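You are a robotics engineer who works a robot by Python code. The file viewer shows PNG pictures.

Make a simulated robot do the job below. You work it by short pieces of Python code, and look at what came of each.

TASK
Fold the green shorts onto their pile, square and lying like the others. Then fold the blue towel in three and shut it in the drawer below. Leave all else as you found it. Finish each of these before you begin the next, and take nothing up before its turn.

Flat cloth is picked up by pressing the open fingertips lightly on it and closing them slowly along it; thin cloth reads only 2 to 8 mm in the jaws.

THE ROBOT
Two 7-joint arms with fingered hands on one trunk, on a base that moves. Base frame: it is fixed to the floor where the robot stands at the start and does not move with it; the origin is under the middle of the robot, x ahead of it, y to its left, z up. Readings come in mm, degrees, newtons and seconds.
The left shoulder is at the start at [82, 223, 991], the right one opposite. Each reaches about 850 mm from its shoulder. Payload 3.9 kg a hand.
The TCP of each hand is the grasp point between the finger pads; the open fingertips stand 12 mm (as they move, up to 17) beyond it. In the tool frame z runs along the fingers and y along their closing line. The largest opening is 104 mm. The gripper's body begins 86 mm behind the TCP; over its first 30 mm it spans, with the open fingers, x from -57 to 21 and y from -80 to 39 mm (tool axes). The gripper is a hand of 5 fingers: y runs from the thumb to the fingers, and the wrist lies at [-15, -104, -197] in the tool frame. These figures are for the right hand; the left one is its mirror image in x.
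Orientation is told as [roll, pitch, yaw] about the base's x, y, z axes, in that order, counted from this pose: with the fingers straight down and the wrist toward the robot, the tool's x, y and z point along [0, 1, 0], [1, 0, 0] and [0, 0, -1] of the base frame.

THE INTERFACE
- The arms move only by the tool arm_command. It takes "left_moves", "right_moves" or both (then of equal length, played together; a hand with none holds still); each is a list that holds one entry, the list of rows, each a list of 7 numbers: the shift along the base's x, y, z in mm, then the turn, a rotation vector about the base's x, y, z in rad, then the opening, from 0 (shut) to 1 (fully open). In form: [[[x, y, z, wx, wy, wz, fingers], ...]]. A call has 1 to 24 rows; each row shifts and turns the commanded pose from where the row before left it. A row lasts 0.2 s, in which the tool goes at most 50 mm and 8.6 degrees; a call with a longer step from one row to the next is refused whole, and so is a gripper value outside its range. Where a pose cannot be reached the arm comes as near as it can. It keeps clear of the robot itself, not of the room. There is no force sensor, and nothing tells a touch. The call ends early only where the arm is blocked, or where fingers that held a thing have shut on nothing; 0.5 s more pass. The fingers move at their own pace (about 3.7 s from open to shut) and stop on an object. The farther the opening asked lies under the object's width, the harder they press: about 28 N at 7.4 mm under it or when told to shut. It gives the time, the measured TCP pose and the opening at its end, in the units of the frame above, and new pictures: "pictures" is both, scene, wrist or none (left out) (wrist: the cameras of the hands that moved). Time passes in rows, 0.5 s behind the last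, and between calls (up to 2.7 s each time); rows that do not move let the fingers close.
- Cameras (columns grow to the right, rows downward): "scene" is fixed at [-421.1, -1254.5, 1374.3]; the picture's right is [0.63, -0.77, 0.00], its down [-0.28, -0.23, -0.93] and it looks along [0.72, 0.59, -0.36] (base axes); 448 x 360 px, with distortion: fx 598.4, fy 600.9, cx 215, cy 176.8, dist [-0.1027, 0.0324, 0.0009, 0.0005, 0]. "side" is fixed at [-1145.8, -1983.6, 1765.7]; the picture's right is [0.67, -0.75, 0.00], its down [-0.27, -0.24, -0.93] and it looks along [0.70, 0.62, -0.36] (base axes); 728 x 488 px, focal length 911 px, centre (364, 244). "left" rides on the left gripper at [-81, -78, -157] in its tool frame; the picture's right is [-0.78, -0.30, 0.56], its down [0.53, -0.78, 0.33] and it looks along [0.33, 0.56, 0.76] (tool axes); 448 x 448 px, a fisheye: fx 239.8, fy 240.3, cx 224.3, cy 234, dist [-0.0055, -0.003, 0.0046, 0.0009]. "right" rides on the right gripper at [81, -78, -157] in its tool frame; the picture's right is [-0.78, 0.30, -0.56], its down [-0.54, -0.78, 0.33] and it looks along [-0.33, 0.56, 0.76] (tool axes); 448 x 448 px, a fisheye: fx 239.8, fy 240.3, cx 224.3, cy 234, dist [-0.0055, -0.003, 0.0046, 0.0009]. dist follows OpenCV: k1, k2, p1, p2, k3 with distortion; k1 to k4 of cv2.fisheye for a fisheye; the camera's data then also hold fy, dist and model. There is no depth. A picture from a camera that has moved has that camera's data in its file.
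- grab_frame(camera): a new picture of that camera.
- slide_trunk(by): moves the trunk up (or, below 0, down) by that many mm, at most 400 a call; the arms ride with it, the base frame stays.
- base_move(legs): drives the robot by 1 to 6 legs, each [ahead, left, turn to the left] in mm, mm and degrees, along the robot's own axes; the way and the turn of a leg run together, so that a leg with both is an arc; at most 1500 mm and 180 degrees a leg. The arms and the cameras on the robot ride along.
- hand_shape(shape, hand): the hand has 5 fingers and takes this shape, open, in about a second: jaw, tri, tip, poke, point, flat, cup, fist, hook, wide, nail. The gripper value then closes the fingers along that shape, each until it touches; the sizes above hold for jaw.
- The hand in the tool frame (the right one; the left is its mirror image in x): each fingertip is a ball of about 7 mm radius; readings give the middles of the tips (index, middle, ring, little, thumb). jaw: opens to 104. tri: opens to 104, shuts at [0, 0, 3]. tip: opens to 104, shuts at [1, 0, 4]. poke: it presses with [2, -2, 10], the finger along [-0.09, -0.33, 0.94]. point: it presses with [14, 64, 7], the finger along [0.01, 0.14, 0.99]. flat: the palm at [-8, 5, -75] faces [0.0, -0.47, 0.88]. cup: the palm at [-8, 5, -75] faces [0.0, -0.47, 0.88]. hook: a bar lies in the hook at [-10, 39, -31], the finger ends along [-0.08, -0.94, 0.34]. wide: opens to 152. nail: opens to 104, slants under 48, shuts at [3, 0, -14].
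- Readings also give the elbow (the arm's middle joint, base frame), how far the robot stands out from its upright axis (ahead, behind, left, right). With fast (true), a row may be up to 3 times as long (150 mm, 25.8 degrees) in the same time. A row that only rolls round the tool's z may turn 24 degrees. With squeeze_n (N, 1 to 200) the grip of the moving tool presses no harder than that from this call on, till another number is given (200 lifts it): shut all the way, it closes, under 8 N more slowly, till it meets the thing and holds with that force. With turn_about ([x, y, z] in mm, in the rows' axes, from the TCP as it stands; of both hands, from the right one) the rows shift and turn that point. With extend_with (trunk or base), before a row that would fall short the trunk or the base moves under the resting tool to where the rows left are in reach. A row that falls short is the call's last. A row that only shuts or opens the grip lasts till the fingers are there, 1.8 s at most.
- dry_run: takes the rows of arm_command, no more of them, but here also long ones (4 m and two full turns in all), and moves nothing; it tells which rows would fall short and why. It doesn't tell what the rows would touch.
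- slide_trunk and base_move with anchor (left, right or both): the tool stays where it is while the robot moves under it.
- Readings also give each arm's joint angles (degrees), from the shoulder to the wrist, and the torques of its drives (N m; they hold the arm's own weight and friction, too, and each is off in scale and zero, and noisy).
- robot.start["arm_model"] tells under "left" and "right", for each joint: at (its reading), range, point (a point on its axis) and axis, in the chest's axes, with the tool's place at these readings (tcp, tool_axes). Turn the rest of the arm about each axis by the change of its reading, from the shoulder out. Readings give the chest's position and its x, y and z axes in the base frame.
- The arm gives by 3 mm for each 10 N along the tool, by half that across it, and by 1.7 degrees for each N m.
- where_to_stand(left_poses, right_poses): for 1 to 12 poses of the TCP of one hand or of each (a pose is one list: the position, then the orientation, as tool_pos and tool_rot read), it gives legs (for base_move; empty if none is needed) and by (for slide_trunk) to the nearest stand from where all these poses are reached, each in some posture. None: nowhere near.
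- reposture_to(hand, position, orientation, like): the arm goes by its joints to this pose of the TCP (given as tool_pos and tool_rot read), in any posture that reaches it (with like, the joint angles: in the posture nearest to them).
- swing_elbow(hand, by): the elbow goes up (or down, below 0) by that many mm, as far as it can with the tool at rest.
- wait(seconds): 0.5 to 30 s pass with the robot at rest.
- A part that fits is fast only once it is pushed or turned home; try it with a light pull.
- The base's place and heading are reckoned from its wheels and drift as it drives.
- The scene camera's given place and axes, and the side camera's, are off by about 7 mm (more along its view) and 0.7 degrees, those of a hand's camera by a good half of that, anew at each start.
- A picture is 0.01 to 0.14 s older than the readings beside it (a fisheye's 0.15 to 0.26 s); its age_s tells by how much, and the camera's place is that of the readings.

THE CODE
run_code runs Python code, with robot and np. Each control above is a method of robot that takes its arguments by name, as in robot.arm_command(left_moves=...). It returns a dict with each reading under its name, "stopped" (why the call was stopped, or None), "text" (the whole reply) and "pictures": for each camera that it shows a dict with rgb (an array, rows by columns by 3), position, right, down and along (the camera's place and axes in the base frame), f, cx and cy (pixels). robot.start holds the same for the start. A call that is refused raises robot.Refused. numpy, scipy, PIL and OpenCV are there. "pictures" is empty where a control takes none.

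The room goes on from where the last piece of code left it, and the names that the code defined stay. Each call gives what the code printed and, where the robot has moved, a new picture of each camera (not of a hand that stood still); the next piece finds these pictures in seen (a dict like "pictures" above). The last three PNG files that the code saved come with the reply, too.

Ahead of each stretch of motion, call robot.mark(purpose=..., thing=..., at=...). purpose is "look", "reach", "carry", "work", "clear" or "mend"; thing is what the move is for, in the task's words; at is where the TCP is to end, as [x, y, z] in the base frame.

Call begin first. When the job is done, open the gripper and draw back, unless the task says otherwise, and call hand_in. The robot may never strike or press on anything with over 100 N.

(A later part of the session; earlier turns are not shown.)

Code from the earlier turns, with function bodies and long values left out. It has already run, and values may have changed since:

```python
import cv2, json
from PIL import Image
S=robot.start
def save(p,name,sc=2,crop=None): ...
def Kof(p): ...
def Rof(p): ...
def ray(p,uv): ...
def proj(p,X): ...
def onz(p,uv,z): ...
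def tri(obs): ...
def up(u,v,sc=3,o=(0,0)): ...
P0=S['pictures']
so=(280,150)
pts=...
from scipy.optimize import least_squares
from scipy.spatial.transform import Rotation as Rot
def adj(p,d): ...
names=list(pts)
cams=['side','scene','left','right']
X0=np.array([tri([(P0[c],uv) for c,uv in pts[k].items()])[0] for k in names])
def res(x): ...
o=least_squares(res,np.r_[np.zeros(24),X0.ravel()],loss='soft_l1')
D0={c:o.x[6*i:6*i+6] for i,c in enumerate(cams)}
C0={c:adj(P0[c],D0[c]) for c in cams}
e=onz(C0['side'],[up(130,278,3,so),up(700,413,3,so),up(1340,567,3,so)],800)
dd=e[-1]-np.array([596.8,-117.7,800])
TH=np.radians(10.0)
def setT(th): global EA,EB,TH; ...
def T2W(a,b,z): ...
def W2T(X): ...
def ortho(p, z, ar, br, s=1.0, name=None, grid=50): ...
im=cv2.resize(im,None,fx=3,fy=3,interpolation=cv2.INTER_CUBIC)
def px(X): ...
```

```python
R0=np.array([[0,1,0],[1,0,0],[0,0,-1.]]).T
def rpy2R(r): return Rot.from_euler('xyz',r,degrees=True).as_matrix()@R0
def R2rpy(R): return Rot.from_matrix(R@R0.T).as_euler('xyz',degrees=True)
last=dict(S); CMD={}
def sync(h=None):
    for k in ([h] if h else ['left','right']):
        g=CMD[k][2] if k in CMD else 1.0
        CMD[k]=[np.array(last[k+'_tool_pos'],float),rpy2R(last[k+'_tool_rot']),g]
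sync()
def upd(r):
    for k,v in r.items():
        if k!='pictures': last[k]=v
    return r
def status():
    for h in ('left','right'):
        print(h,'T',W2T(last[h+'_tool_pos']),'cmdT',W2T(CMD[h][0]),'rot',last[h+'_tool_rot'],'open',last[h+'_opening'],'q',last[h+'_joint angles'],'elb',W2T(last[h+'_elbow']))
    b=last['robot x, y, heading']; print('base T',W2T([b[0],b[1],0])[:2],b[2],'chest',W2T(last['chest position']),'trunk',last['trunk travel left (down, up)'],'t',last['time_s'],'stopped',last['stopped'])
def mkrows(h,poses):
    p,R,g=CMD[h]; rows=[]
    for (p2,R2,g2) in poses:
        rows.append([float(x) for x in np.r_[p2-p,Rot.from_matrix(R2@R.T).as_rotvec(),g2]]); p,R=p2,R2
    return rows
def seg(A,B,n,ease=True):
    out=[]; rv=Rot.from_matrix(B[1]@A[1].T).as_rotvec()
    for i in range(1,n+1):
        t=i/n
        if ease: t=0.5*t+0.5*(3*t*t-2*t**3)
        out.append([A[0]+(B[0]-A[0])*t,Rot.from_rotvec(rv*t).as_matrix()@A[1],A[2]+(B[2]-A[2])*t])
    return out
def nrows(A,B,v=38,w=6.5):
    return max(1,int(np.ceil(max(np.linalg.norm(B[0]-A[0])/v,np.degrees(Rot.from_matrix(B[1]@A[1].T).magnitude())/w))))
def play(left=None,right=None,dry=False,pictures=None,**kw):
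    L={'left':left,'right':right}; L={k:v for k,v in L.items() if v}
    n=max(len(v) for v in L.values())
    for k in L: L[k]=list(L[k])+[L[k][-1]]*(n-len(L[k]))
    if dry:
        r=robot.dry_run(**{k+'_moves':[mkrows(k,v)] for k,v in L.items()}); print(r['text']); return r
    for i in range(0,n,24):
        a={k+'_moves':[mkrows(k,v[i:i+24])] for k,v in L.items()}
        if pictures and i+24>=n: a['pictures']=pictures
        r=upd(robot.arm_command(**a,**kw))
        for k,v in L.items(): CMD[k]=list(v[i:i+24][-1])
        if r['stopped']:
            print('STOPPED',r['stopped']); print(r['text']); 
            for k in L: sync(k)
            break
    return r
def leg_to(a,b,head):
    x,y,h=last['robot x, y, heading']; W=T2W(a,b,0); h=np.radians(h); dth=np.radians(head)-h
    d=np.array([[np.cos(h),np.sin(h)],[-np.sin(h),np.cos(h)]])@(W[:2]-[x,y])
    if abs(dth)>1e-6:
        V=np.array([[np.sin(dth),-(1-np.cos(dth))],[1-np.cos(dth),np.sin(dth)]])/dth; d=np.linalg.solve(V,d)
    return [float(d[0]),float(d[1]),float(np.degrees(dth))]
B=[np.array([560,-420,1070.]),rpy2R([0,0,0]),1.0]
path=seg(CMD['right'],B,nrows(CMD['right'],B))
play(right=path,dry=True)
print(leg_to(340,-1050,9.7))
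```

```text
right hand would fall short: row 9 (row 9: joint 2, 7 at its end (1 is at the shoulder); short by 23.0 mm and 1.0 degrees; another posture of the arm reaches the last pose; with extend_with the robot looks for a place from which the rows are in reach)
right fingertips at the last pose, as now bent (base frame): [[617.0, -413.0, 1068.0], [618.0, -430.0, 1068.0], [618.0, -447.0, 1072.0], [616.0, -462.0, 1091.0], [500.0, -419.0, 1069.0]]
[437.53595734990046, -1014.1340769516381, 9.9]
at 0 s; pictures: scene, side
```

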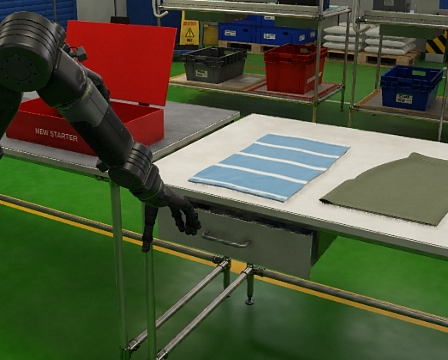

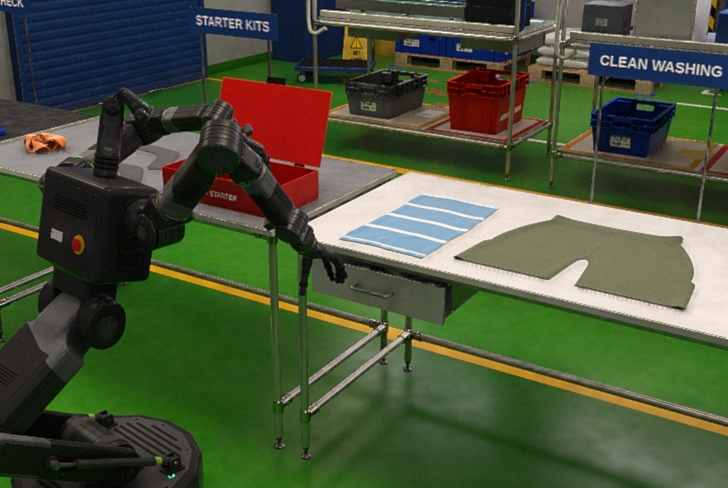

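```python
AM=S['arm_model']
def rotm(ax,t):
    x,y,z=ax; K=np.array([[0,-z,y],[z,0,-x],[-y,x,0]]); return np.eye(3)+np.sin(t)*K+(1-np.cos(t))*K@K
MD={h:dict(at=np.array(m['at']),rng=np.array(m['range']),pt=np.array(m['point']),ax=np.array(m['axis'])/np.linalg.norm(m['axis'],axis=1)[:,None],tcp=np.array(m['tcp']),R=np.array(m['tool_axes']).T) for h,m in AM.items()}
def chest(): return np.array(last['chest position']),np.array(last['chest axes']).T
def fk(h,q,ch=None,full=False):
    m=MD[h]; cp,cR=ch or chest(); R=cR.copy(); t=cp.copy(); P=[];A=[]
    for i in range(7):
        P.append(R@m['pt'][i]+t); A.append(R@m['ax'][i])
        Ri=rotm(m['ax'][i],np.radians(q[i]-m['at'][i])); t=t+R@(m['pt'][i]-Ri@m['pt'][i]); R=R@Ri
    p=R@m['tcp']+t; Rt=R@m['R']
    return (p,Rt,np.array(P),np.array(A)) if full else (p,Rt)
def ik(h,p,R,q0,ch=None,it=60,ctr=0.0):
    q=np.array(q0,float); lo,hi=MD[h]['rng'].T; mid=(lo+hi)/2
    for k in range(it):
        pp,RR,P,A=fk(h,q,ch,True)
        e=np.r_[(p-pp)/300,Rot.from_matrix(R@RR.T).as_rotvec()]
        if np.linalg.norm(e)<3e-4 and (ctr==0 or k>20): break
        J=np.r_[np.cross(A,pp-P).T/300,A.T]
        act=np.ones(7)
        for _ in range(3):
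            Ja=J*act; Jp=Ja.T@np.linalg.inv(Ja@Ja.T+1e-3*np.eye(6)); dq=Jp@e
            if ctr and k<it-10: dq+=(np.diag(act)-Jp@Ja)@(-ctr*((q-mid)/((hi-lo)/2))**3)
            bad=((q<=lo+1e-6)&(dq<0))|((q>=hi-1e-6)&(dq>0))
            if not bad.any(): break
            act[bad]=0
        dq*=min(1,0.35/max(np.abs(dq).max(),1e-9))
        q=np.clip(q+np.degrees(dq),lo,hi)
    pp,RR=fk(h,q,ch)
    return q,np.linalg.norm(p-pp),np.degrees(Rot.from_matrix(R@RR.T).magnitude())
def margin(h,q): lo,hi=MD[h]['rng'].T; return np.minimum(q-lo,hi-q).min()
def sols(h,p,R,ch=None,n=24,seed=0):
    rs=np.random.RandomState(seed); lo,hi=MD[h]['rng'].T; out=[]
    for i in range(n):
        q,ep,er=ik(h,np.array(p,float),R,lo+(hi-lo)*rs.uniform(.1,.9,7),ch,80,0.3)
        if ep<1.5 and er<.5 and not any(np.abs(q-o).max()<25 for o in out): out.append(q)
    return sorted(out,key=lambda q:-margin(h,q))
for h in ('left','right'): print(fk(h,last[h+'_joint angles'])[0],last[h+'_tool_pos'])
for p,r in [([560,-420,1070],[0,0,0]),([560,-420,1070],[0,-25,0]),([650,-220,810],[0,0,0]),([300,-250,810],[0,0,0]),([300,-250,810],[0,0,90]),([550,-50,810],[0,0,90]),([550,-50,810],[0,0,45])]:
    print(p,r)
    for q in sols('right',p,rpy2R(r)): print('   ',q.round(),round(margin('right',q)),fk('right',q,full=True)[2][3].round())
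```

```text
[528.5 -63.2 981. ] [530.3, -65.1, 979.8]
[ 397.2 -452.4  801.4] [399.0, -453.9, 799.1]
[560, -420, 1070] [0, 0, 0]
    [-12. 123.  48.  79. 108. -74.  15.] 24 [ 180. -490. 1155.]
    [ 119.   59.  -56.   79.   76. -102.   15.] 13 [ 257. -495. 1047.]
    [ 126.  -11.   68.   79.  -71. -105.  -63.] 10 [ 381. -182. 1119.]
    [143. -13.  94.  79.  88.  87. 114.] 10 [ 334. -168. 1193.]
    [ 130.   62.  -74.   79.  -97.   95. -163.] 9 [ 235. -502. 1070.]
[560, -420, 1070] [0, -25, 0]
    [  9. 109.  30. 103.  89. -50.  29.] 38 [ 111. -529. 1107.]
    [ 95.  72. -35. 103.  70. -79.  23.] 36 [ 193. -532.  988.]
    [ 111.   77.  -56.  103. -106.   73. -155.] 17 [ 172. -538. 1012.]
    [ 114.  -12.   60.  103.  -40. -109.  -67.] 6 [ 399. -172. 1055.]
    [137. -19.  87. 103. 118.  90.  97.] 4 [ 348. -137. 1163.]
    [ 18. 147. -13. 103. -21.  14. 165.] 0 [  86. -405. 1264.]
[650, -220, 810] [0, 0, 0]
    [ 109.   45.  -94.   93. -116.   65. -126.] 46 [ 325. -443. 1009.]
    [ 85.  41. -58.  93.  50. -82.  42.] 33 [ 329. -425.  913.]
    [-46. 142.  48.  93.  79. -45.  62.] 5 [ 322. -411. 1112.]
    [ -42.  146.   41.   93.  -98.   40. -117.] 1 [ 322. -397. 1132.]
    [ 69. -23.  29.  93. 152.  97. 153.] 0 [ 340. -104.  827.]
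[300, -250, 810] [0, 0, 0]
[300, -250, 810] [0, 0, 90]
    [  5.  80.  19. 137. 116. -77. -45.] 7 [  92. -547.  937.]
    [ 16. 120. -13. 137. -34.  44. 103.] 7 [  97. -510. 1150.]
    [ 47.  96. -31. 137. -57.  63. 126.] 7 [  84. -550. 1019.]
    [ -6.  83.  27. 137. -62.  73. 133.] 7 [  88. -550.  958.]
    [150. -20. 130. 137.  67.  85.  -3.] 3 [ 310. -124. 1204.]
    [ 165.   -5.  144.  137. -122.  -65. -172.] 0 [ 259. -207. 1266.]
[550, -50, 810] [0, 0, 90]
    [107.  33. -91.  86. -63.  62. 137.] 35 [ 367. -384. 1004.]
    [ 84.  26. -54.  86.  91. -84. -37.] 31 [ 367. -354.  895.]
[550, -50, 810] [0, 0, 45]
    [ 83.  32. -59. 105.  64. -78.  19.] 37 [ 352. -382.  895.]
    [ 107.   37.  -90.  105. -104.   57. -153.] 19 [ 354. -406. 1001.]
    [-51. 147.  62. 105.  87. -38.  31.] 0 [ 345. -387. 1098.]
at 0 s; pictures: none, as the robot has not moved
```

```python
q0=np.array(last['right_joint angles'])
for p,r in [([540,-400,1040],[0,-20,0]),([560,-380,1020],[0,-15,0]),([600,-380,1050],[0,-20,0])]:
    q1,ep,er=ik('right',np.array(p,float),rpy2R(r),[95,60,-50,100,65,-80,30],None,80,0.3)
    print(p,r,q1.round(),ep,er)
    for t in np.linspace(0,1,9):
        pp,RR,P,A=fk('right',q0+(q1-q0)*t,full=True)
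        print('   ',W2T(pp).round(),W2T(pp+RR@[0,74,0]).round(),R2rpy(RR).round(),W2T(P[3]).round())
```

```text
[540, -400, 1040] [0, -20, 0] [ 99.  76. -44. 108.  73. -79.  28.] 0.03548951877046887 0.008351451938632723
    [ 313. -515.  801.] [ 386. -527.  801.] [-0. -0. -0.] [  22. -456. 1232.]
    [ 351. -553.  838.] [ 421. -572.  854.] [ -2. -13.  -5.] [ -23. -480. 1198.]
    [ 376. -586.  871.] [ 440. -611.  899.] [ -2. -22. -12.] [ -52. -502. 1156.]
    [ 394. -607.  898.] [ 453. -637.  932.] [ -1. -27. -18.] [ -64. -521. 1110.]
    [ 411. -613.  920.] [ 466. -648.  955.] [  2. -28. -22.] [ -59. -537. 1066.]
    [ 428. -603.  941.] [ 484. -639.  975.] [  4. -27. -23.] [ -39. -550. 1028.]
    [ 446. -577.  966.] [ 505. -610.  997.] [  4. -25. -20.] [  -6. -558. 1002.]
    [ 459. -537.  999.] [ 523. -562. 1027.] [  3. -22. -12.] [  36. -562.  991.]
    [ 462. -488. 1040.] [ 531. -500. 1065.] [  0. -20.   0.] [  80. -560.  996.]
[560, -380, 1020] [0, -15, 0] [102.  70. -50. 105.  71. -83.  30.] 0.035625177094065465 0.008627138215640765
    [ 313. -515.  801.] [ 386. -527.  801.] [-0. -0. -0.] [  22. -456. 1232.]
    [ 350. -558.  835.] [ 419. -578.  851.] [ -2. -13.  -6.] [ -24. -482. 1195.]
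    [ 374. -594.  863.] [ 437. -621.  890.] [ -2. -22. -14.] [ -53. -506. 1148.]
    [ 393. -615.  884.] [ 450. -649.  916.] [  1. -26. -20.] [ -62. -526. 1099.]
    [ 413. -620.  899.] [ 468. -658.  932.] [  3. -26. -25.] [ -52. -542. 1052.]
    [ 437. -605.  915.] [ 492. -644.  946.] [  5. -24. -25.] [ -25. -554. 1015.]
    [ 461. -573.  939.] [ 521. -608.  966.] [  6. -21. -21.] [  16. -561.  992.]
    [ 480. -526.  975.] [ 545. -553.  997.] [  4. -18. -12.] [  63. -561.  986.]
    [ 486. -471. 1020.] [ 556. -484. 1039.] [  0. -15.   0.] [ 112. -554.  999.]
[600, -380, 1050] [0, -20, 0] [105.  65. -50.  98.  67. -80.  27.] 0.03028546937979775 0.007919271878530388
    [ 313. -515.  801.] [ 386. -527.  801.] [-0. -0. -0.] [  22. -456. 1232.]
    [ 353. -562.  836.] [ 422. -582.  854.] [ -2. -14.  -6.] [ -25. -485. 1192.]
    [ 380. -602.  867.] [ 443. -628.  896.] [ -2. -23. -13.] [ -52. -510. 1142.]
    [ 403. -627.  889.] [ 460. -660.  924.] [  0. -28. -20.] [ -58. -531. 1089.]
    [ 429. -635.  907.] [ 482. -671.  943.] [  3. -29. -24.] [ -43. -547. 1040.]
    [ 458. -621.  926.] [ 512. -659.  960.] [  5. -27. -25.] [  -9. -558. 1003.]
    [ 489. -589.  955.] [ 547. -623.  986.] [  6. -25. -21.] [  38. -562.  983.]
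    [ 514. -539.  997.] [ 578. -565. 1025.] [  4. -22. -12.] [  91. -558.  984.]
    [ 525. -478. 1050.] [ 593. -491. 1075.] [  0. -20.   0.] [ 143. -546. 1004.]
at 0 s; pictures: none, as the robot has not moved
```

```python
robot.mark(purpose='reach',thing='green shorts',at=[600,-380,1050])
r=upd(robot.reposture_to(hand='right',position=[600,-380,1050],orientation=[0,-20,0],like=[105,65,-50,98,67,-80,27])); sync(); status()
Pa=robot.grab_frame(camera='right')['pictures']['right']
if not r['stopped']:
    W=T2W(340,-1050,0)+Rot.from_euler('z',10,degrees=True).apply([600,-380,1050])
    robot.mark(purpose='reach',thing='green shorts',at=[float(x) for x in W])
    r=upd(robot.base_move(legs=[leg_to(340,-1050,9.8)])); sync(); status(); print(r['text'])
```

```text
left T [ 510.9 -156.1  980.1] cmdT [ 510.9 -156.1  980.1] rot [0.0, 0.2, 0.0] open 103.7 q [125.2, 7.2, -79.9, 89.7, 73.6, -97.5, 80.0] elb [ 423.7  174.1 1109. ]
right T [ 525.2 -478.2 1049.3] cmdT [ 525.2 -478.2 1049.3] rot [0.3, -19.8, -0.2] open 103.7 q [140.4, 69.1, -96.0, 98.2, 78.0, -65.8, 32.4] elb [  99.4 -547.6 1068. ]
base T [-2.5 -1.4] -0.2 chest [ 44.5 -10.  999.6] trunk [-124.0, 268.0] t 5.4 stopped None
left T [  892.1 -1089.8   980.4] cmdT [  892.1 -1089.8   980.4] rot [0.0, 0.2, 11.0] open 103.7 q [125.2, 7.3, -79.9, 89.8, 73.6, -97.6, 80.1] elb [ 744.3 -783.  1109. ]
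right T [  967.5 -1403.1  1051.1] cmdT [  967.5 -1403.1  1051.1] rot [0.2, -19.9, 10.8] open 103.7 q [140.5, 69.0, -95.9, 98.3, 78.0, -66.0, 32.4] elb [  563.8 -1553.5  1068. ]
base T [  362.4 -1034.3] 10.9 chest [  406.7 -1035.9   999.7] trunk [-123.0, 268.0] t 11.2 stopped None
time_s: 11.2
left_tool_pos: [1067.8, -918.3, 980.4]
left_tool_rot: [0.0, 0.2, 11.0]
left_opening: 103.7
left_shape: jaw
left_fingertips: [[-6.4, 58.2, 3.1], [11.1, 59.2, 4.3], [28.2, 59.7, 0.5], [42.9, 56.8, -18.4], [0.0, -59.2, 1.8]]
left_joint angles: [125.2, 7.3, -79.9, 89.8, 73.6, -97.6, 80.1]
left_joint torques: [14.58, 0.95, 6.23, -1.58, -0.78, 0.29, -0.01]
left_elbow: [869.0, -641.9, 1109.0]
right_tool_pos: [1196.5, -1213.8, 1051.1]
right_tool_rot: [0.2, -19.9, 10.8]
right_opening: 103.7
right_shape: jaw
right_fingertips: [[6.0, 57.6, 3.2], [-11.0, 59.3, 4.1], [-28.6, 58.6, -0.3], [-43.2, 56.9, -18.9], [-0.1, -58.3, 2.6]]
right_joint angles: [140.5, 69.0, -95.9, 98.3, 78.0, -66.0, 32.4]
right_joint torques: [7.82, -3.73, 8.61, -1.08, -0.65, 1.24, -0.02]
right_elbow: [825.0, -1432.0, 1068.0]
trunk travel left (down, up): [-123.0, 268.0]
robot x, y, heading: [536.5, -955.7, 10.9]
stands out: [670.0, 440.0, 300.0, 590.0]
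chest position: [580.4, -949.5, 999.7]
chest axes: [[0.9493, 0.1851, -0.2539], [-0.191, 0.9816, 0.0015], [0.2495, 0.0471, 0.9672]]
at 11 s; pictures: scene, right, left, side
```

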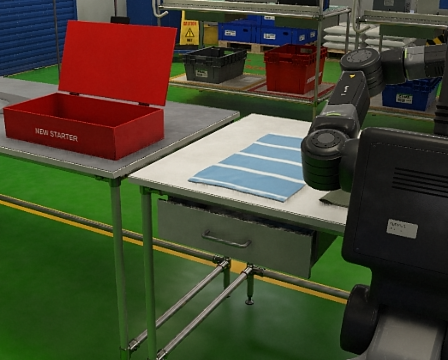

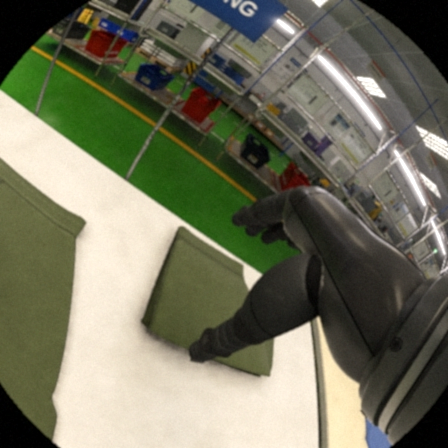

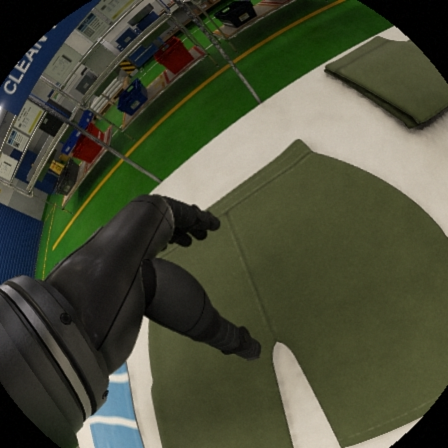

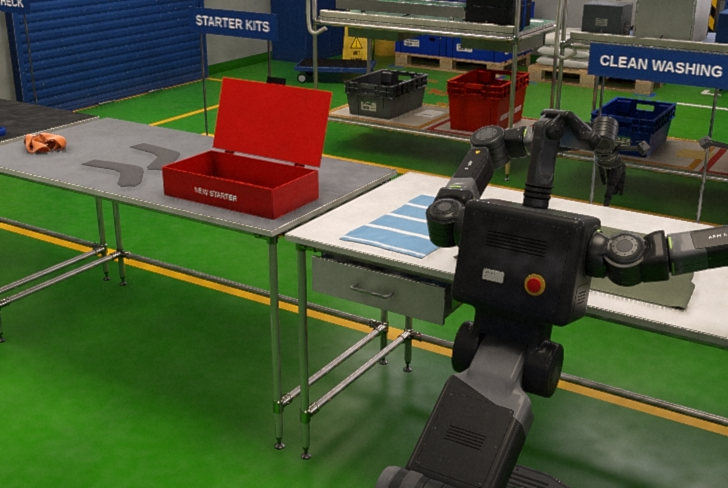

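```python
def grab(c,n=4,corr=True):
    ps=[robot.grab_frame(camera=c)['pictures'][c] for _ in range(n)]
    p=dict(ps[-1]); p['rgb']=np.mean([q['rgb'].astype(float) for q in ps],0).round().astype(np.uint8); return p
P1={c:grab(c,8) for c in ('left','right')}
def persp(p,target,fov=40,size=900,name=None,gam=0.7,upv=(0,0,1)):
    d=np.array(target,float)-p['position']; d/=np.linalg.norm(d); rt=np.cross(d,upv); rt/=np.linalg.norm(rt); dn=np.cross(d,rt)
    f=size/2/np.tan(np.radians(fov/2)); u,v=np.meshgrid(np.arange(size)-size/2,np.arange(size)-size/2)
    X=p['position']+(d*f+u[...,None]*rt+v[...,None]*dn)
    uv=proj(p,X.reshape(-1,3)).reshape(size,size,2).astype(np.float32)
    im=cv2.remap(p['rgb'],uv[...,0],uv[...,1],cv2.INTER_LANCZOS4)
    im=(255*(im/255.)**gam).astype(np.uint8)
    if name: Image.fromarray(im).save(name)
    return dict(rgb=im,position=p['position'],right=rt,down=dn,along=d,f=f,cx=size/2,cy=size/2)
V1=persp(P1['right'],T2W(1150,-1550,820),48,1000,'a.png')
V2=persp(P1['left'],T2W(1150,-1550,820),36,1000,'b.png')
ortho(P1['right'],803,(800,1400),(-1900,-1100),1.5,'c.png');
```

```text
at 11 s; pictures: a.png, b.png, c.png
```

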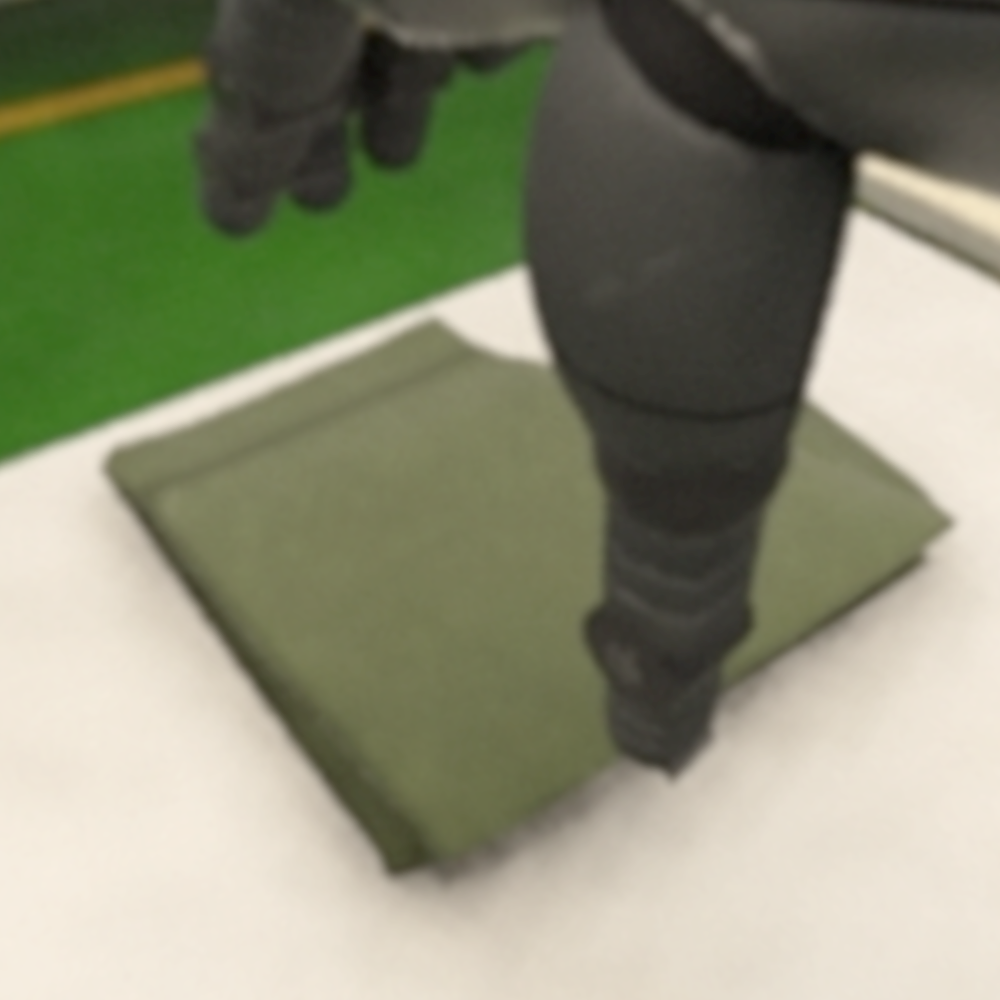

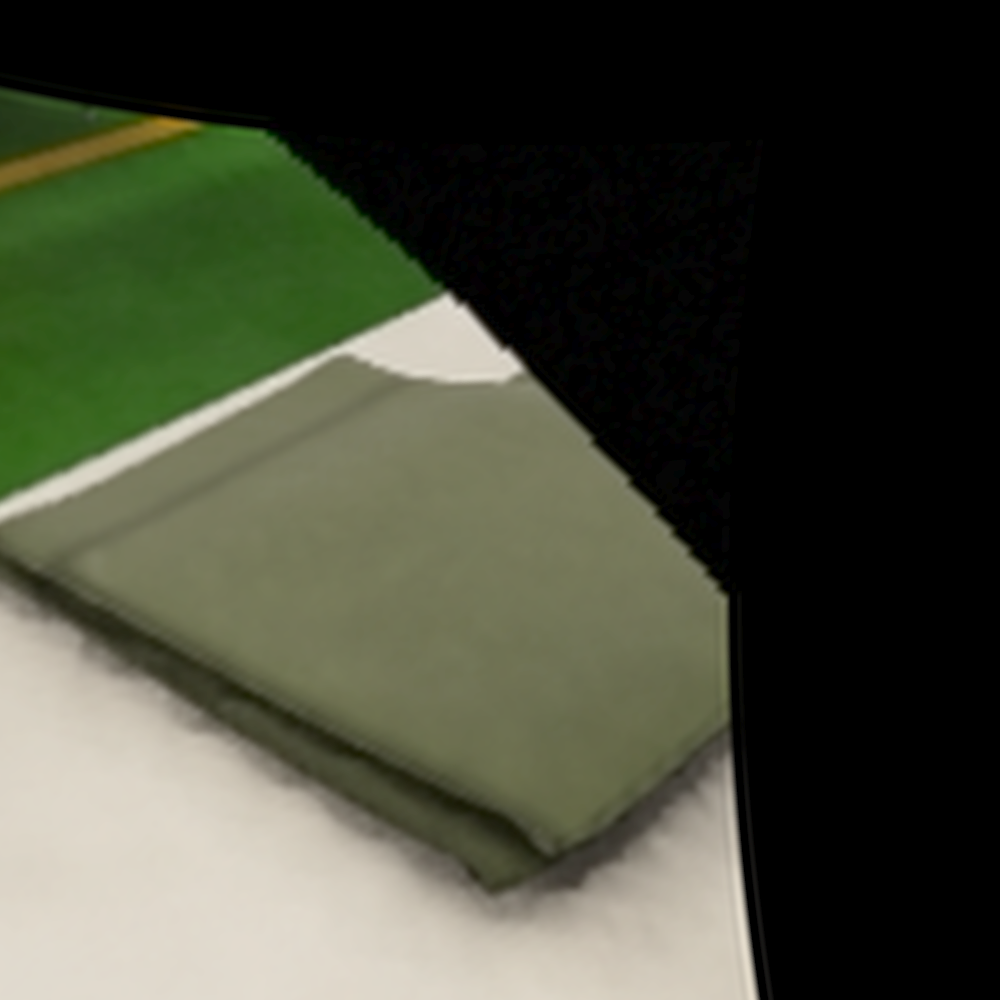

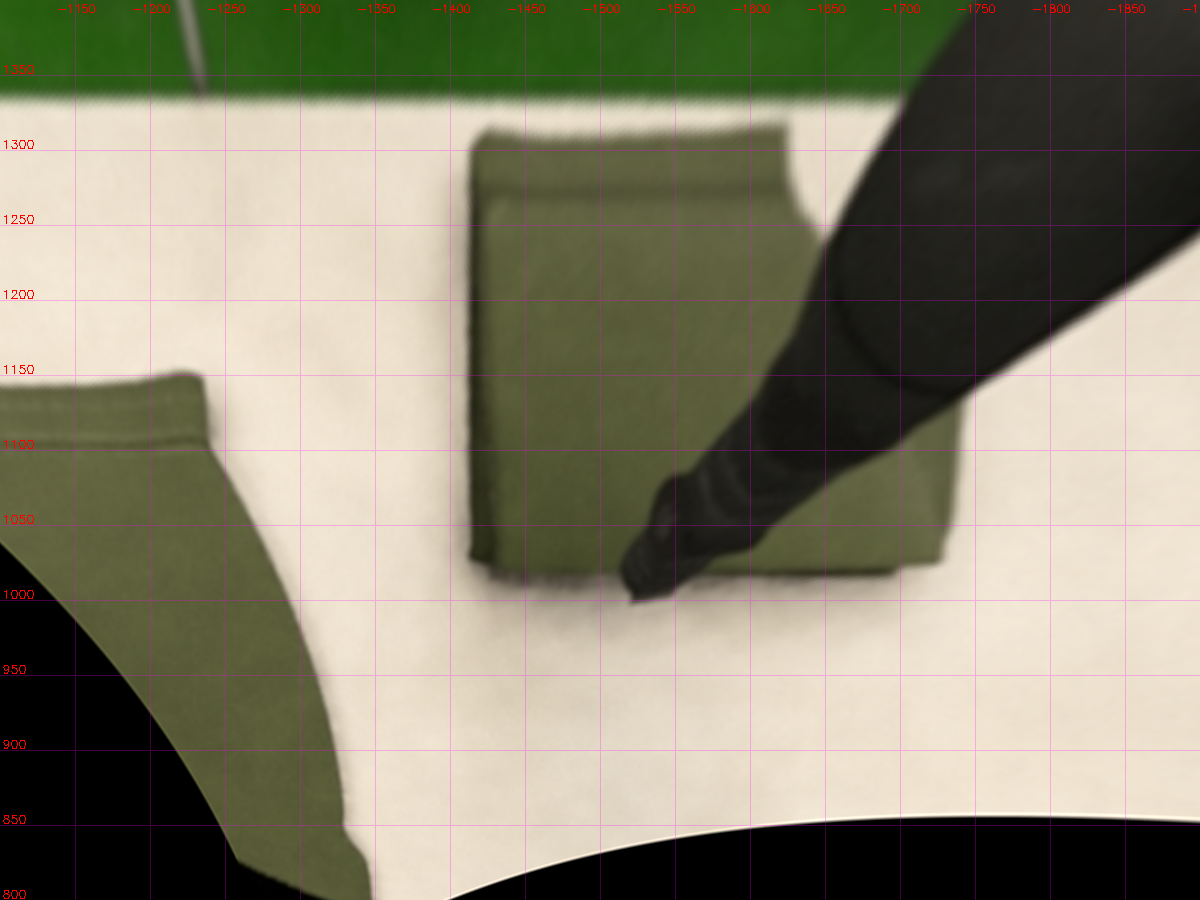

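```python
def camcorr(p,h):
    # apply mount correction (tool frame) to a hand picture
    d=MC[h]; R=Rof(p); q=dict(p); q['position']=p['position']+R.T@d[:3]
    R2=Rot.from_rotvec(d[3:]).as_matrix().T@R; q['right'],q['down'],q['along']=R2; return q
MC={h:np.r_[Rof(P0[h])@D0[h][:3],Rof(P0[h])@D0[h][3:]] for h in ('left','right')}
for h in MC: print(np.abs(Rof(camcorr(P0[h],h))-Rof(C0[h])).max(), camcorr(P0[h],h)['position']-C0[h]['position'])
C1={h:camcorr(P1[h],h) for h in P1}
def Vc(V,p,pc):
    q=dict(V); M=Rof(pc).T@Rof(p); q['position']=pc['position']; q['right'],q['down'],q['along']=(M@Rof(V).T).T; return q
v1,v2=Vc(V1,P1['right'],C1['right']),Vc(V2,P1['left'],C1['left'])
for n,a,b in [('waist R',(435,319),(347,353)),('band R',(482,352),(412,381)),('NL bottom',(390,876),(492,895)),('NL top',(440,862),(555,857)),('band L',(148,494),(55,562))]:
    X,e=tri([(v1,a),(v2,b)]); print(n,W2T(X),e)
ortho(C1['left'],803,(550,1400),(-1750,-650),1.2,'a.png');
ortho(C1['right'],803,(550,1400),(-1750,-650),1.2,'b.png');
save((255*(P1['left']['rgb']/255.)**.7).astype(np.uint8),'c.png',3)
```

```text
4.440892098500626e-16 [0. 0. 0.]
1.1102230246251565e-16 [0. 0. 0.]
waist R [ 1268.1 -1587.2   834.2] [array([-1.1, -1.4]), array([1.4, 1.5])]
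band R [ 1235.7 -1594.7   828.5] [array([-1.1, -1.4]), array([1.5, 1.5])]
NL bottom [ 1022.4 -1405.8   811.8] [array([-2.4, -2.5]), array([3.4, 2.4])]
NL top [ 1010.3 -1418.9   824.9] [array([-2.4, -2.5]), array([3.3, 2.3])]
band L [ 1237.5 -1411.9   826.4] [array([-2.1, -2.5]), array([2.9, 2.9])]
at 11 s; pictures: a.png, b.png, c.png
```

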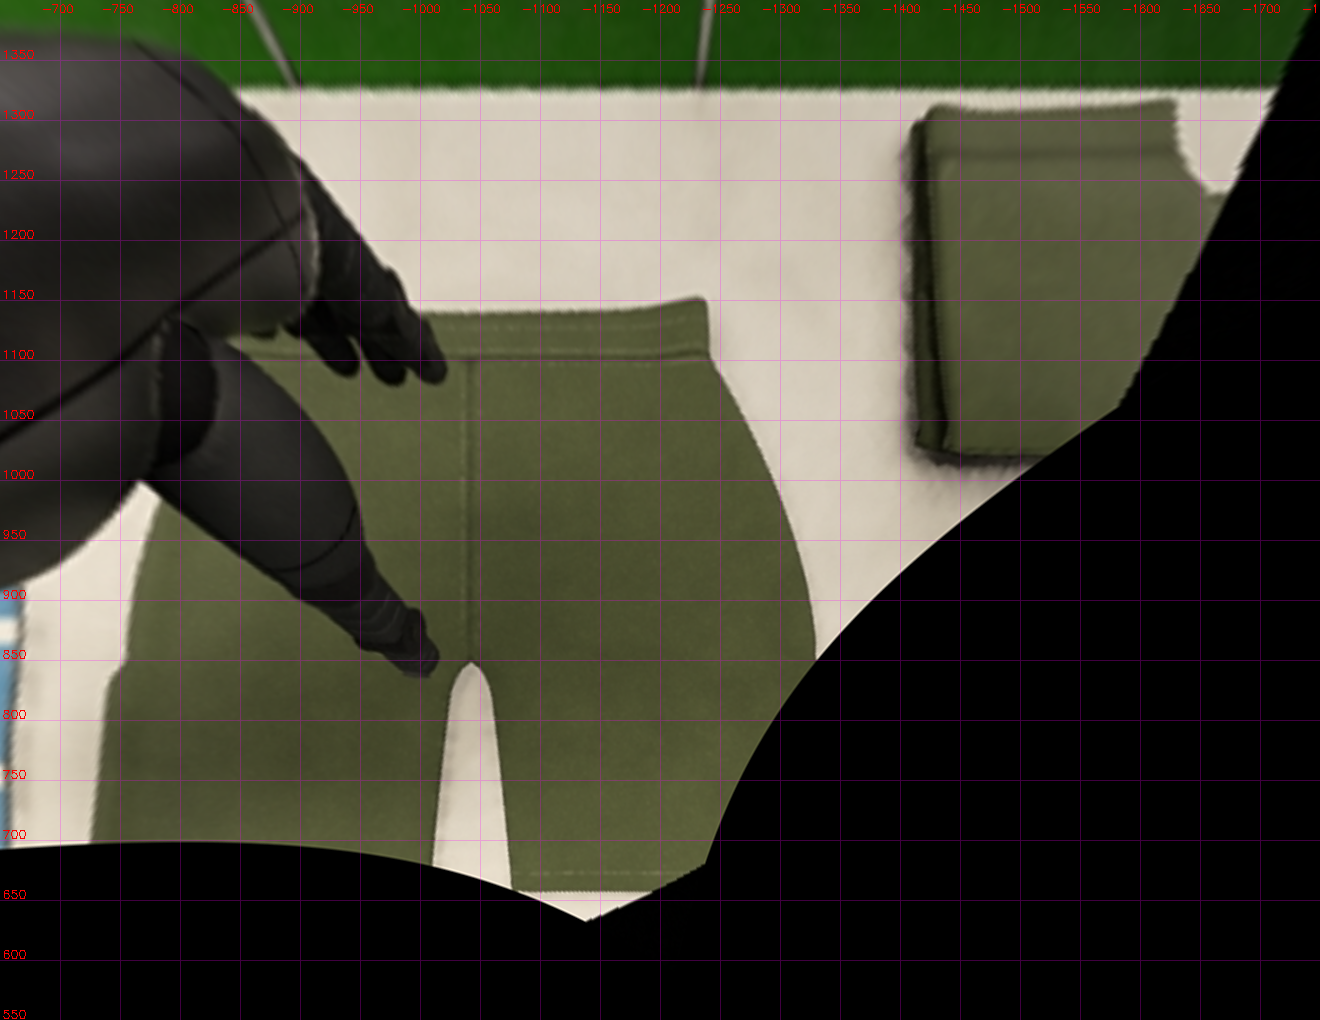

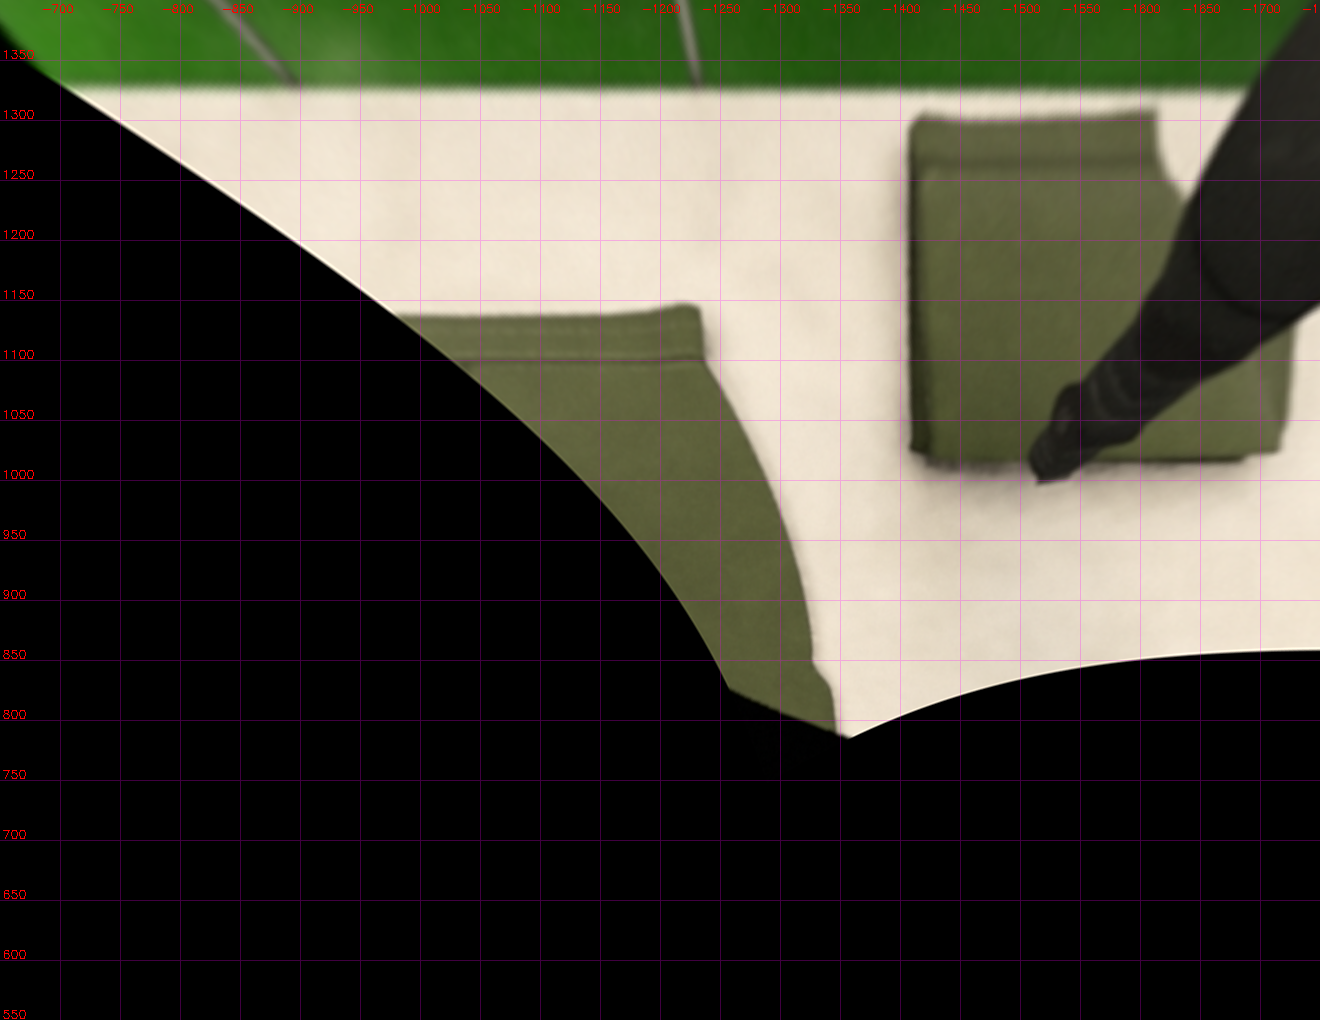

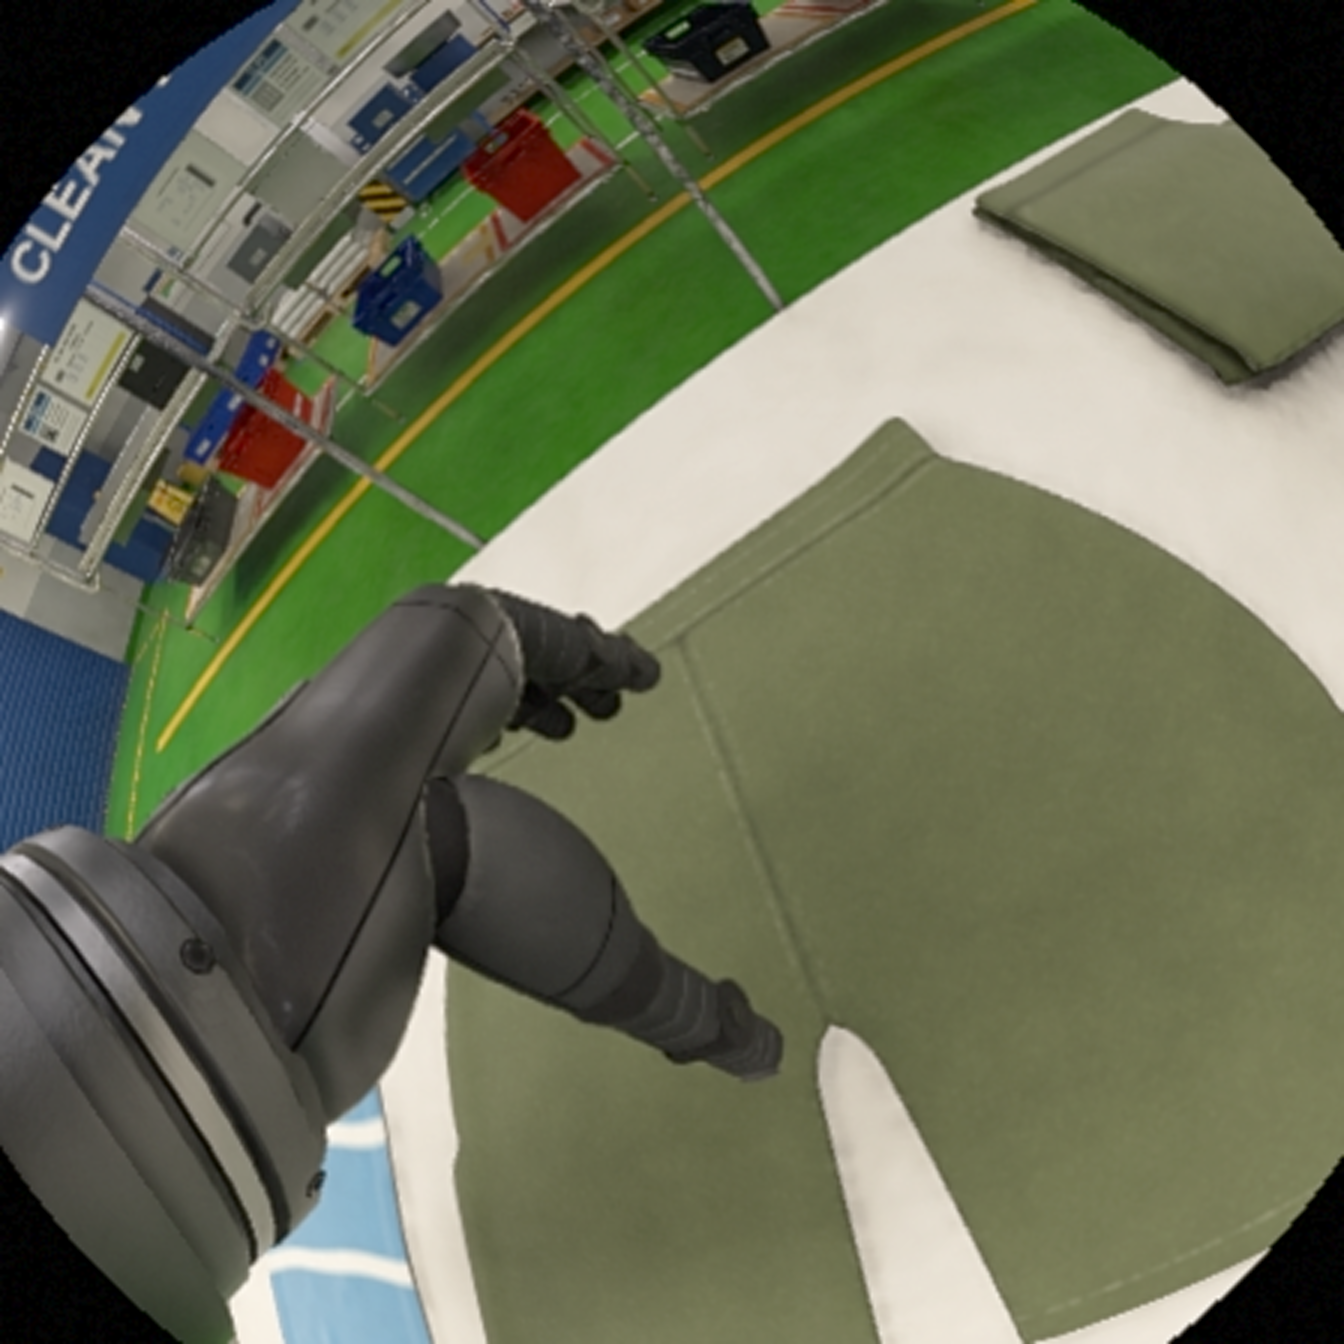

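```python
def RT(roll=0,pitch=0,yaw=0):
    # tool rotation given in table axes: yaw first, then pitch about b, then roll about a
    return rotm([0,0,1],TH)@rotm([1,0,0],np.radians(roll))@rotm([0,1,0],np.radians(pitch))@rotm([0,0,1],np.radians(yaw))@R0
def baseTf(x=None):
    x=x or last['robot x, y, heading']; return np.array([x[0],x[1],0.]),rotm([0,0,1],np.radians(x[2]))
def chest_rel():
    bp,bR=baseTf(); cp,cR=chest(); return bR.T@(cp-bp),bR.T@cR
def standW(st): W=T2W(st[0],st[1],0); return [W[0],W[1],st[2]+np.degrees(TH)]
def chest_at(st,rel=None):
    bp,bR=baseTf(standW(st)); cp,cR=rel or chest_rel(); return bp+bR@cp,bR@cR
def wrist(h,p,R): return p+R@np.array([-15 if h=='right' else 15,-104,-197.])
def shoulder(h,ch): return ch[0]+ch[1]@MD[h]['pt'][1]
for h in MD:
    pp,RR,P,A=fk(h,last[h+'_joint angles'],full=True); print(RR.T@(P[5]-pp),np.linalg.norm(P[3]-P[1]),np.linalg.norm(P[5]-P[3]))
    q=np.array(last[h+'_joint angles'])
    for e in (2,10,20,30,144):
        q[3]=e; P=fk(h,q,full=True)[2]; print(e,np.linalg.norm(P[5]-P[1]).round(),end='; ')
    print()
def caps(h,q,ch):
    pp,RR,P,A=fk(h,q,ch,True); sx=1 if h=='right' else -1
    return [(P[1],P[3],55),(P[3],P[5],50),(P[5],pp+RR@[-15*sx,0,-70],50),(pp+RR@[-15*sx,0,-70],pp+RR@[-10*sx,0,-20],42),(pp+RR@[81*sx,-78,-157],pp+RR@[40*sx,-85,-165],28)]
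def spts(c,n=6): return np.concatenate([np.c_[np.linspace(a,b,n),np.full(n,r)] for a,b,r in c])
def clear2(c1,c2):
    A,B=spts(c1),spts(c2); return (np.linalg.norm(A[:,None,:3]-B[None,:,:3],axis=2)-A[:,None,3]-B[None,:,3]).min()
def clearbody(c,ch):
    A=spts(c[1:]); L=(A[:,:3]-ch[0])@ch[1]
    d=np.linalg.norm(np.maximum(np.abs(L-[-20,0,-20])-[105,150,130],0),axis=1)-A[:,3]
    d2=np.linalg.norm(np.maximum(np.abs(L-[20,0,220])-[110,40,110],0),axis=1)-A[:,3]
    return min(d.min(),d2.min())
def evalpath(st,paths,rel=None,q0=None,verbose=False):
    ch=chest_at(st,rel); Q={}; worst=dict(err=0,mar=999,cl=999,body=999,elbz=9999)
    for h,ps in paths.items():
        q=np.array(q0[h] if q0 else [100,35,-70,95,60,-80,35.]); Q[h]=[]
        for p,R in [x[:2] for x in ps]:
            q,ep,er=ik(h,p,R,q,ch,40,0.3); Q[h].append(q)
            worst['err']=max(worst['err'],ep+er*3); worst['mar']=min(worst['mar'],margin(h,q))
            c=caps(h,q,ch); worst['body']=min(worst['body'],clearbody(c,ch)); worst['elbz']=min(worst['elbz'],c[0][1][2])
            if verbose: print(h,W2T(p).round(),q.round(),round(ep,1),round(er,1),'elb',W2T(c[0][1]).round(),'body',round(clearbody(c,ch)))
    if len(paths)==2:
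        cl=[clear2(caps('left',a,ch),caps('right',b,ch)) for a,b in zip(Q['left'],Q['right'])]; worst['cl']=min(cl)
        if verbose: print(np.round(cl))
    return {k:round(float(v),1) for k,v in worst.items()},Q
BC=-1042
def arc(a,R,yaw,pitch,roll1,n=5,z0=812):
    out=[]
    for t in np.linspace(0,1,n):
        th=np.pi*t; out.append([T2W(a,BC+R*np.cos(th),z0+0.7*R*np.sin(th)),RT(roll1*t,pitch,yaw)])
    return out
def amax(phi):
    c,s=np.cos(np.radians(phi)),abs(np.sin(np.radians(phi))); return 565-35-(125*c+150*s)
rows=[]
for far in ('left','right'):
  near='right' if far=='left' else 'left'
  for phi in range(-60,61,15):
    for b0 in range(-1500,-600,50):
      for yf in (90,-90):
        for yn in (90,-90):
          for pitch in (0,-15):
            st=(amax(phi),b0,phi); ch=chest_at(st)
            pa={far:arc(1108,150,yf,pitch,10),near:arc(692,270,yn,0,20)}
            d=np.array([[np.linalg.norm(wrist(h,p,R)-shoulder(h,ch)) for p,R in pa[h]] for h in pa])
            if d.max()<640 and d.min()>215: rows.append((far,st,yf,yn,pitch,round(d.max()),round(d.min())))
print(len(rows))
for r_ in rows: print(r_)
```

```text
[  15.  -104.5 -197.3] 328.28817329754816 303.076944431039
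2 631.0; 10 631.0; 20 627.0; 30 619.0; 144 234.0; 
[ -14.9 -104.4 -197.2] 328.1858005906292 302.9592639077308
2 630.0; 10 631.0; 20 627.0; 30 619.0; 144 234.0; 
65
('left', (np.float64(337.5961894323342), -1050, -60), 90, 90, 0, 632, 523)
('left', (np.float64(337.5961894323342), -1050, -60), 90, 90, -15, 632, 472)
('left', (np.float64(337.5961894323342), -1050, -60), -90, 90, 0, 632, 556)
('left', (np.float64(337.5961894323342), -1050, -60), -90, 90, -15, 632, 515)
('left', (np.float64(337.5961894323342), -1000, -60), 90, 90, -15, 605, 473)
('left', (np.float64(337.5961894323342), -1000, -60), -90, 90, 0, 605, 554)
('left', (np.float64(337.5961894323342), -1000, -60), -90, 90, -15, 605, 517)
('left', (np.float64(337.5961894323342), -950, -60), 90, 90, -15, 631, 480)
('left', (np.float64(337.5961894323342), -950, -60), -90, 90, 0, 626, 556)
('left', (np.float64(337.5961894323342), -950, -60), -90, 90, -15, 626, 514)
('left', (np.float64(337.5961894323342), -850, -60), -90, -90, 0, 637, 543)
('left', (np.float64(337.5961894323342), -850, -60), -90, -90, -15, 612, 501)
('left', (np.float64(337.5961894323342), -800, -60), -90, -90, -15, 620, 502)
('left', (np.float64(335.54563517369945), -1050, -45), 90, 90, -15, 620, 495)
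('left', (np.float64(335.54563517369945), -1050, -45), -90, 90, 0, 612, 501)
('left', (np.float64(335.54563517369945), -1050, -45), -90, 90, -15, 612, 501)
('left', (np.float64(335.54563517369945), -1000, -45), -90, 90, 0, 616, 509)
('left', (np.float64(335.54563517369945), -1000, -45), -90, 90, -15, 581, 509)
('left', (np.float64(335.54563517369945), -950, -45), -90, 90, 0, 636, 507)
('left', (np.float64(335.54563517369945), -950, -45), -90, 90, -15, 590, 507)
('left', (np.float64(335.54563517369945), -900, -45), -90, 90, -15, 615, 511)
('left', (np.float64(335.54563517369945), -900, -45), -90, -90, -15, 629, 474)
('left', (np.float64(346.74682452694515), -1100, -30), 90, 90, -15, 639, 421)
('left', (np.float64(346.74682452694515), -1100, -30), -90, 90, 0, 622, 421)
('left', (np.float64(346.74682452694515), -1100, -30), -90, 90, -15, 609, 421)
('left', (np.float64(346.74682452694515), -1050, -30), -90, 90, 0, 638, 430)
('left', (np.float64(346.74682452694515), -1050, -30), -90, 90, -15, 589, 430)
('left', (np.float64(346.74682452694515), -1000, -30), -90, 90, -15, 610, 445)
('left', (np.float64(346.74682452694515), -950, -30), -90, 90, -15, 635, 443)
('left', (np.float64(346.74682452694515), -950, -30), -90, -90, -15, 636, 386)
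('left', (np.float64(370.43641494848833), -1150, -15), -90, 90, -15, 601, 330)
('left', (np.float64(370.43641494848833), -1100, -15), -90, 90, -15, 607, 340)
('left', (np.float64(370.43641494848833), -1050, -15), -90, 90, -15, 626, 351)
('left', (np.float64(405.0), -1250, 0), 90, 90, -15, 637, 222)
('left', (np.float64(405.0), -1250, 0), -90, 90, -15, 637, 222)
('left', (np.float64(405.0), -1200, 0), -90, 90, -15, 616, 229)
('left', (np.float64(405.0), -1150, 0), -90, 90, -15, 619, 245)
('left', (np.float64(405.0), -1100, 0), -90, 90, -15, 636, 258)
('right', (np.float64(405.0), -1000, 0), 90, -90, -15, 628, 248)
('right', (np.float64(405.0), -950, 0), 90, -90, -15, 611, 230)
('right', (np.float64(370.43641494848833), -1100, 15), 90, -90, -15, 639, 368)
('right', (np.float64(370.43641494848833), -1050, 15), 90, -90, -15, 617, 349)
('right', (np.float64(370.43641494848833), -1000, 15), 90, -90, -15, 608, 331)
('right', (np.float64(346.74682452694515), -1150, 30), 90, -90, -15, 623, 459)
('right', (np.float64(346.74682452694515), -1100, 30), 90, -90, -15, 600, 445)
('right', (np.float64(346.74682452694515), -1050, 30), 90, -90, 0, 629, 429)
('right', (np.float64(346.74682452694515), -1050, 30), 90, -90, -15, 616, 429)
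('right', (np.float64(335.54563517369945), -1250, 45), 90, 90, -15, 630, 469)
('right', (np.float64(335.54563517369945), -1250, 45), 90, -90, -15, 630, 521)
('right', (np.float64(335.54563517369945), -1200, 45), 90, -90, -15, 603, 521)
('right', (np.float64(335.54563517369945), -1150, 45), 90, -90, 0, 626, 523)
('right', (np.float64(335.54563517369945), -1150, 45), 90, -90, -15, 587, 523)
('right', (np.float64(335.54563517369945), -1100, 45), 90, -90, 0, 618, 513)
('right', (np.float64(335.54563517369945), -1100, 45), 90, -90, -15, 618, 513)
('right', (np.float64(337.5961894323342), -1350, 60), 90, 90, -15, 637, 504)
('right', (np.float64(337.5961894323342), -1300, 60), 90, 90, -15, 609, 500)
('right', (np.float64(337.5961894323342), -1200, 60), 90, -90, 0, 629, 558)
('right', (np.float64(337.5961894323342), -1200, 60), 90, -90, -15, 629, 507)
('right', (np.float64(337.5961894323342), -1150, 60), 90, -90, 0, 610, 563)
('right', (np.float64(337.5961894323342), -1150, 60), 90, -90, -15, 610, 513)
('right', (np.float64(337.5961894323342), -1150, 60), -90, -90, -15, 620, 476)
('right', (np.float64(337.5961894323342), -1100, 60), 90, -90, 0, 637, 563)
('right', (np.float64(337.5961894323342), -1100, 60), 90, -90, -15, 637, 512)
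('right', (np.float64(337.5961894323342), -1100, 60), -90, -90, 0, 637, 523)
('right', (np.float64(337.5961894323342), -1100, 60), -90, -90, -15, 637, 472)
at 11 s; pictures: none, as the robot has not moved
```

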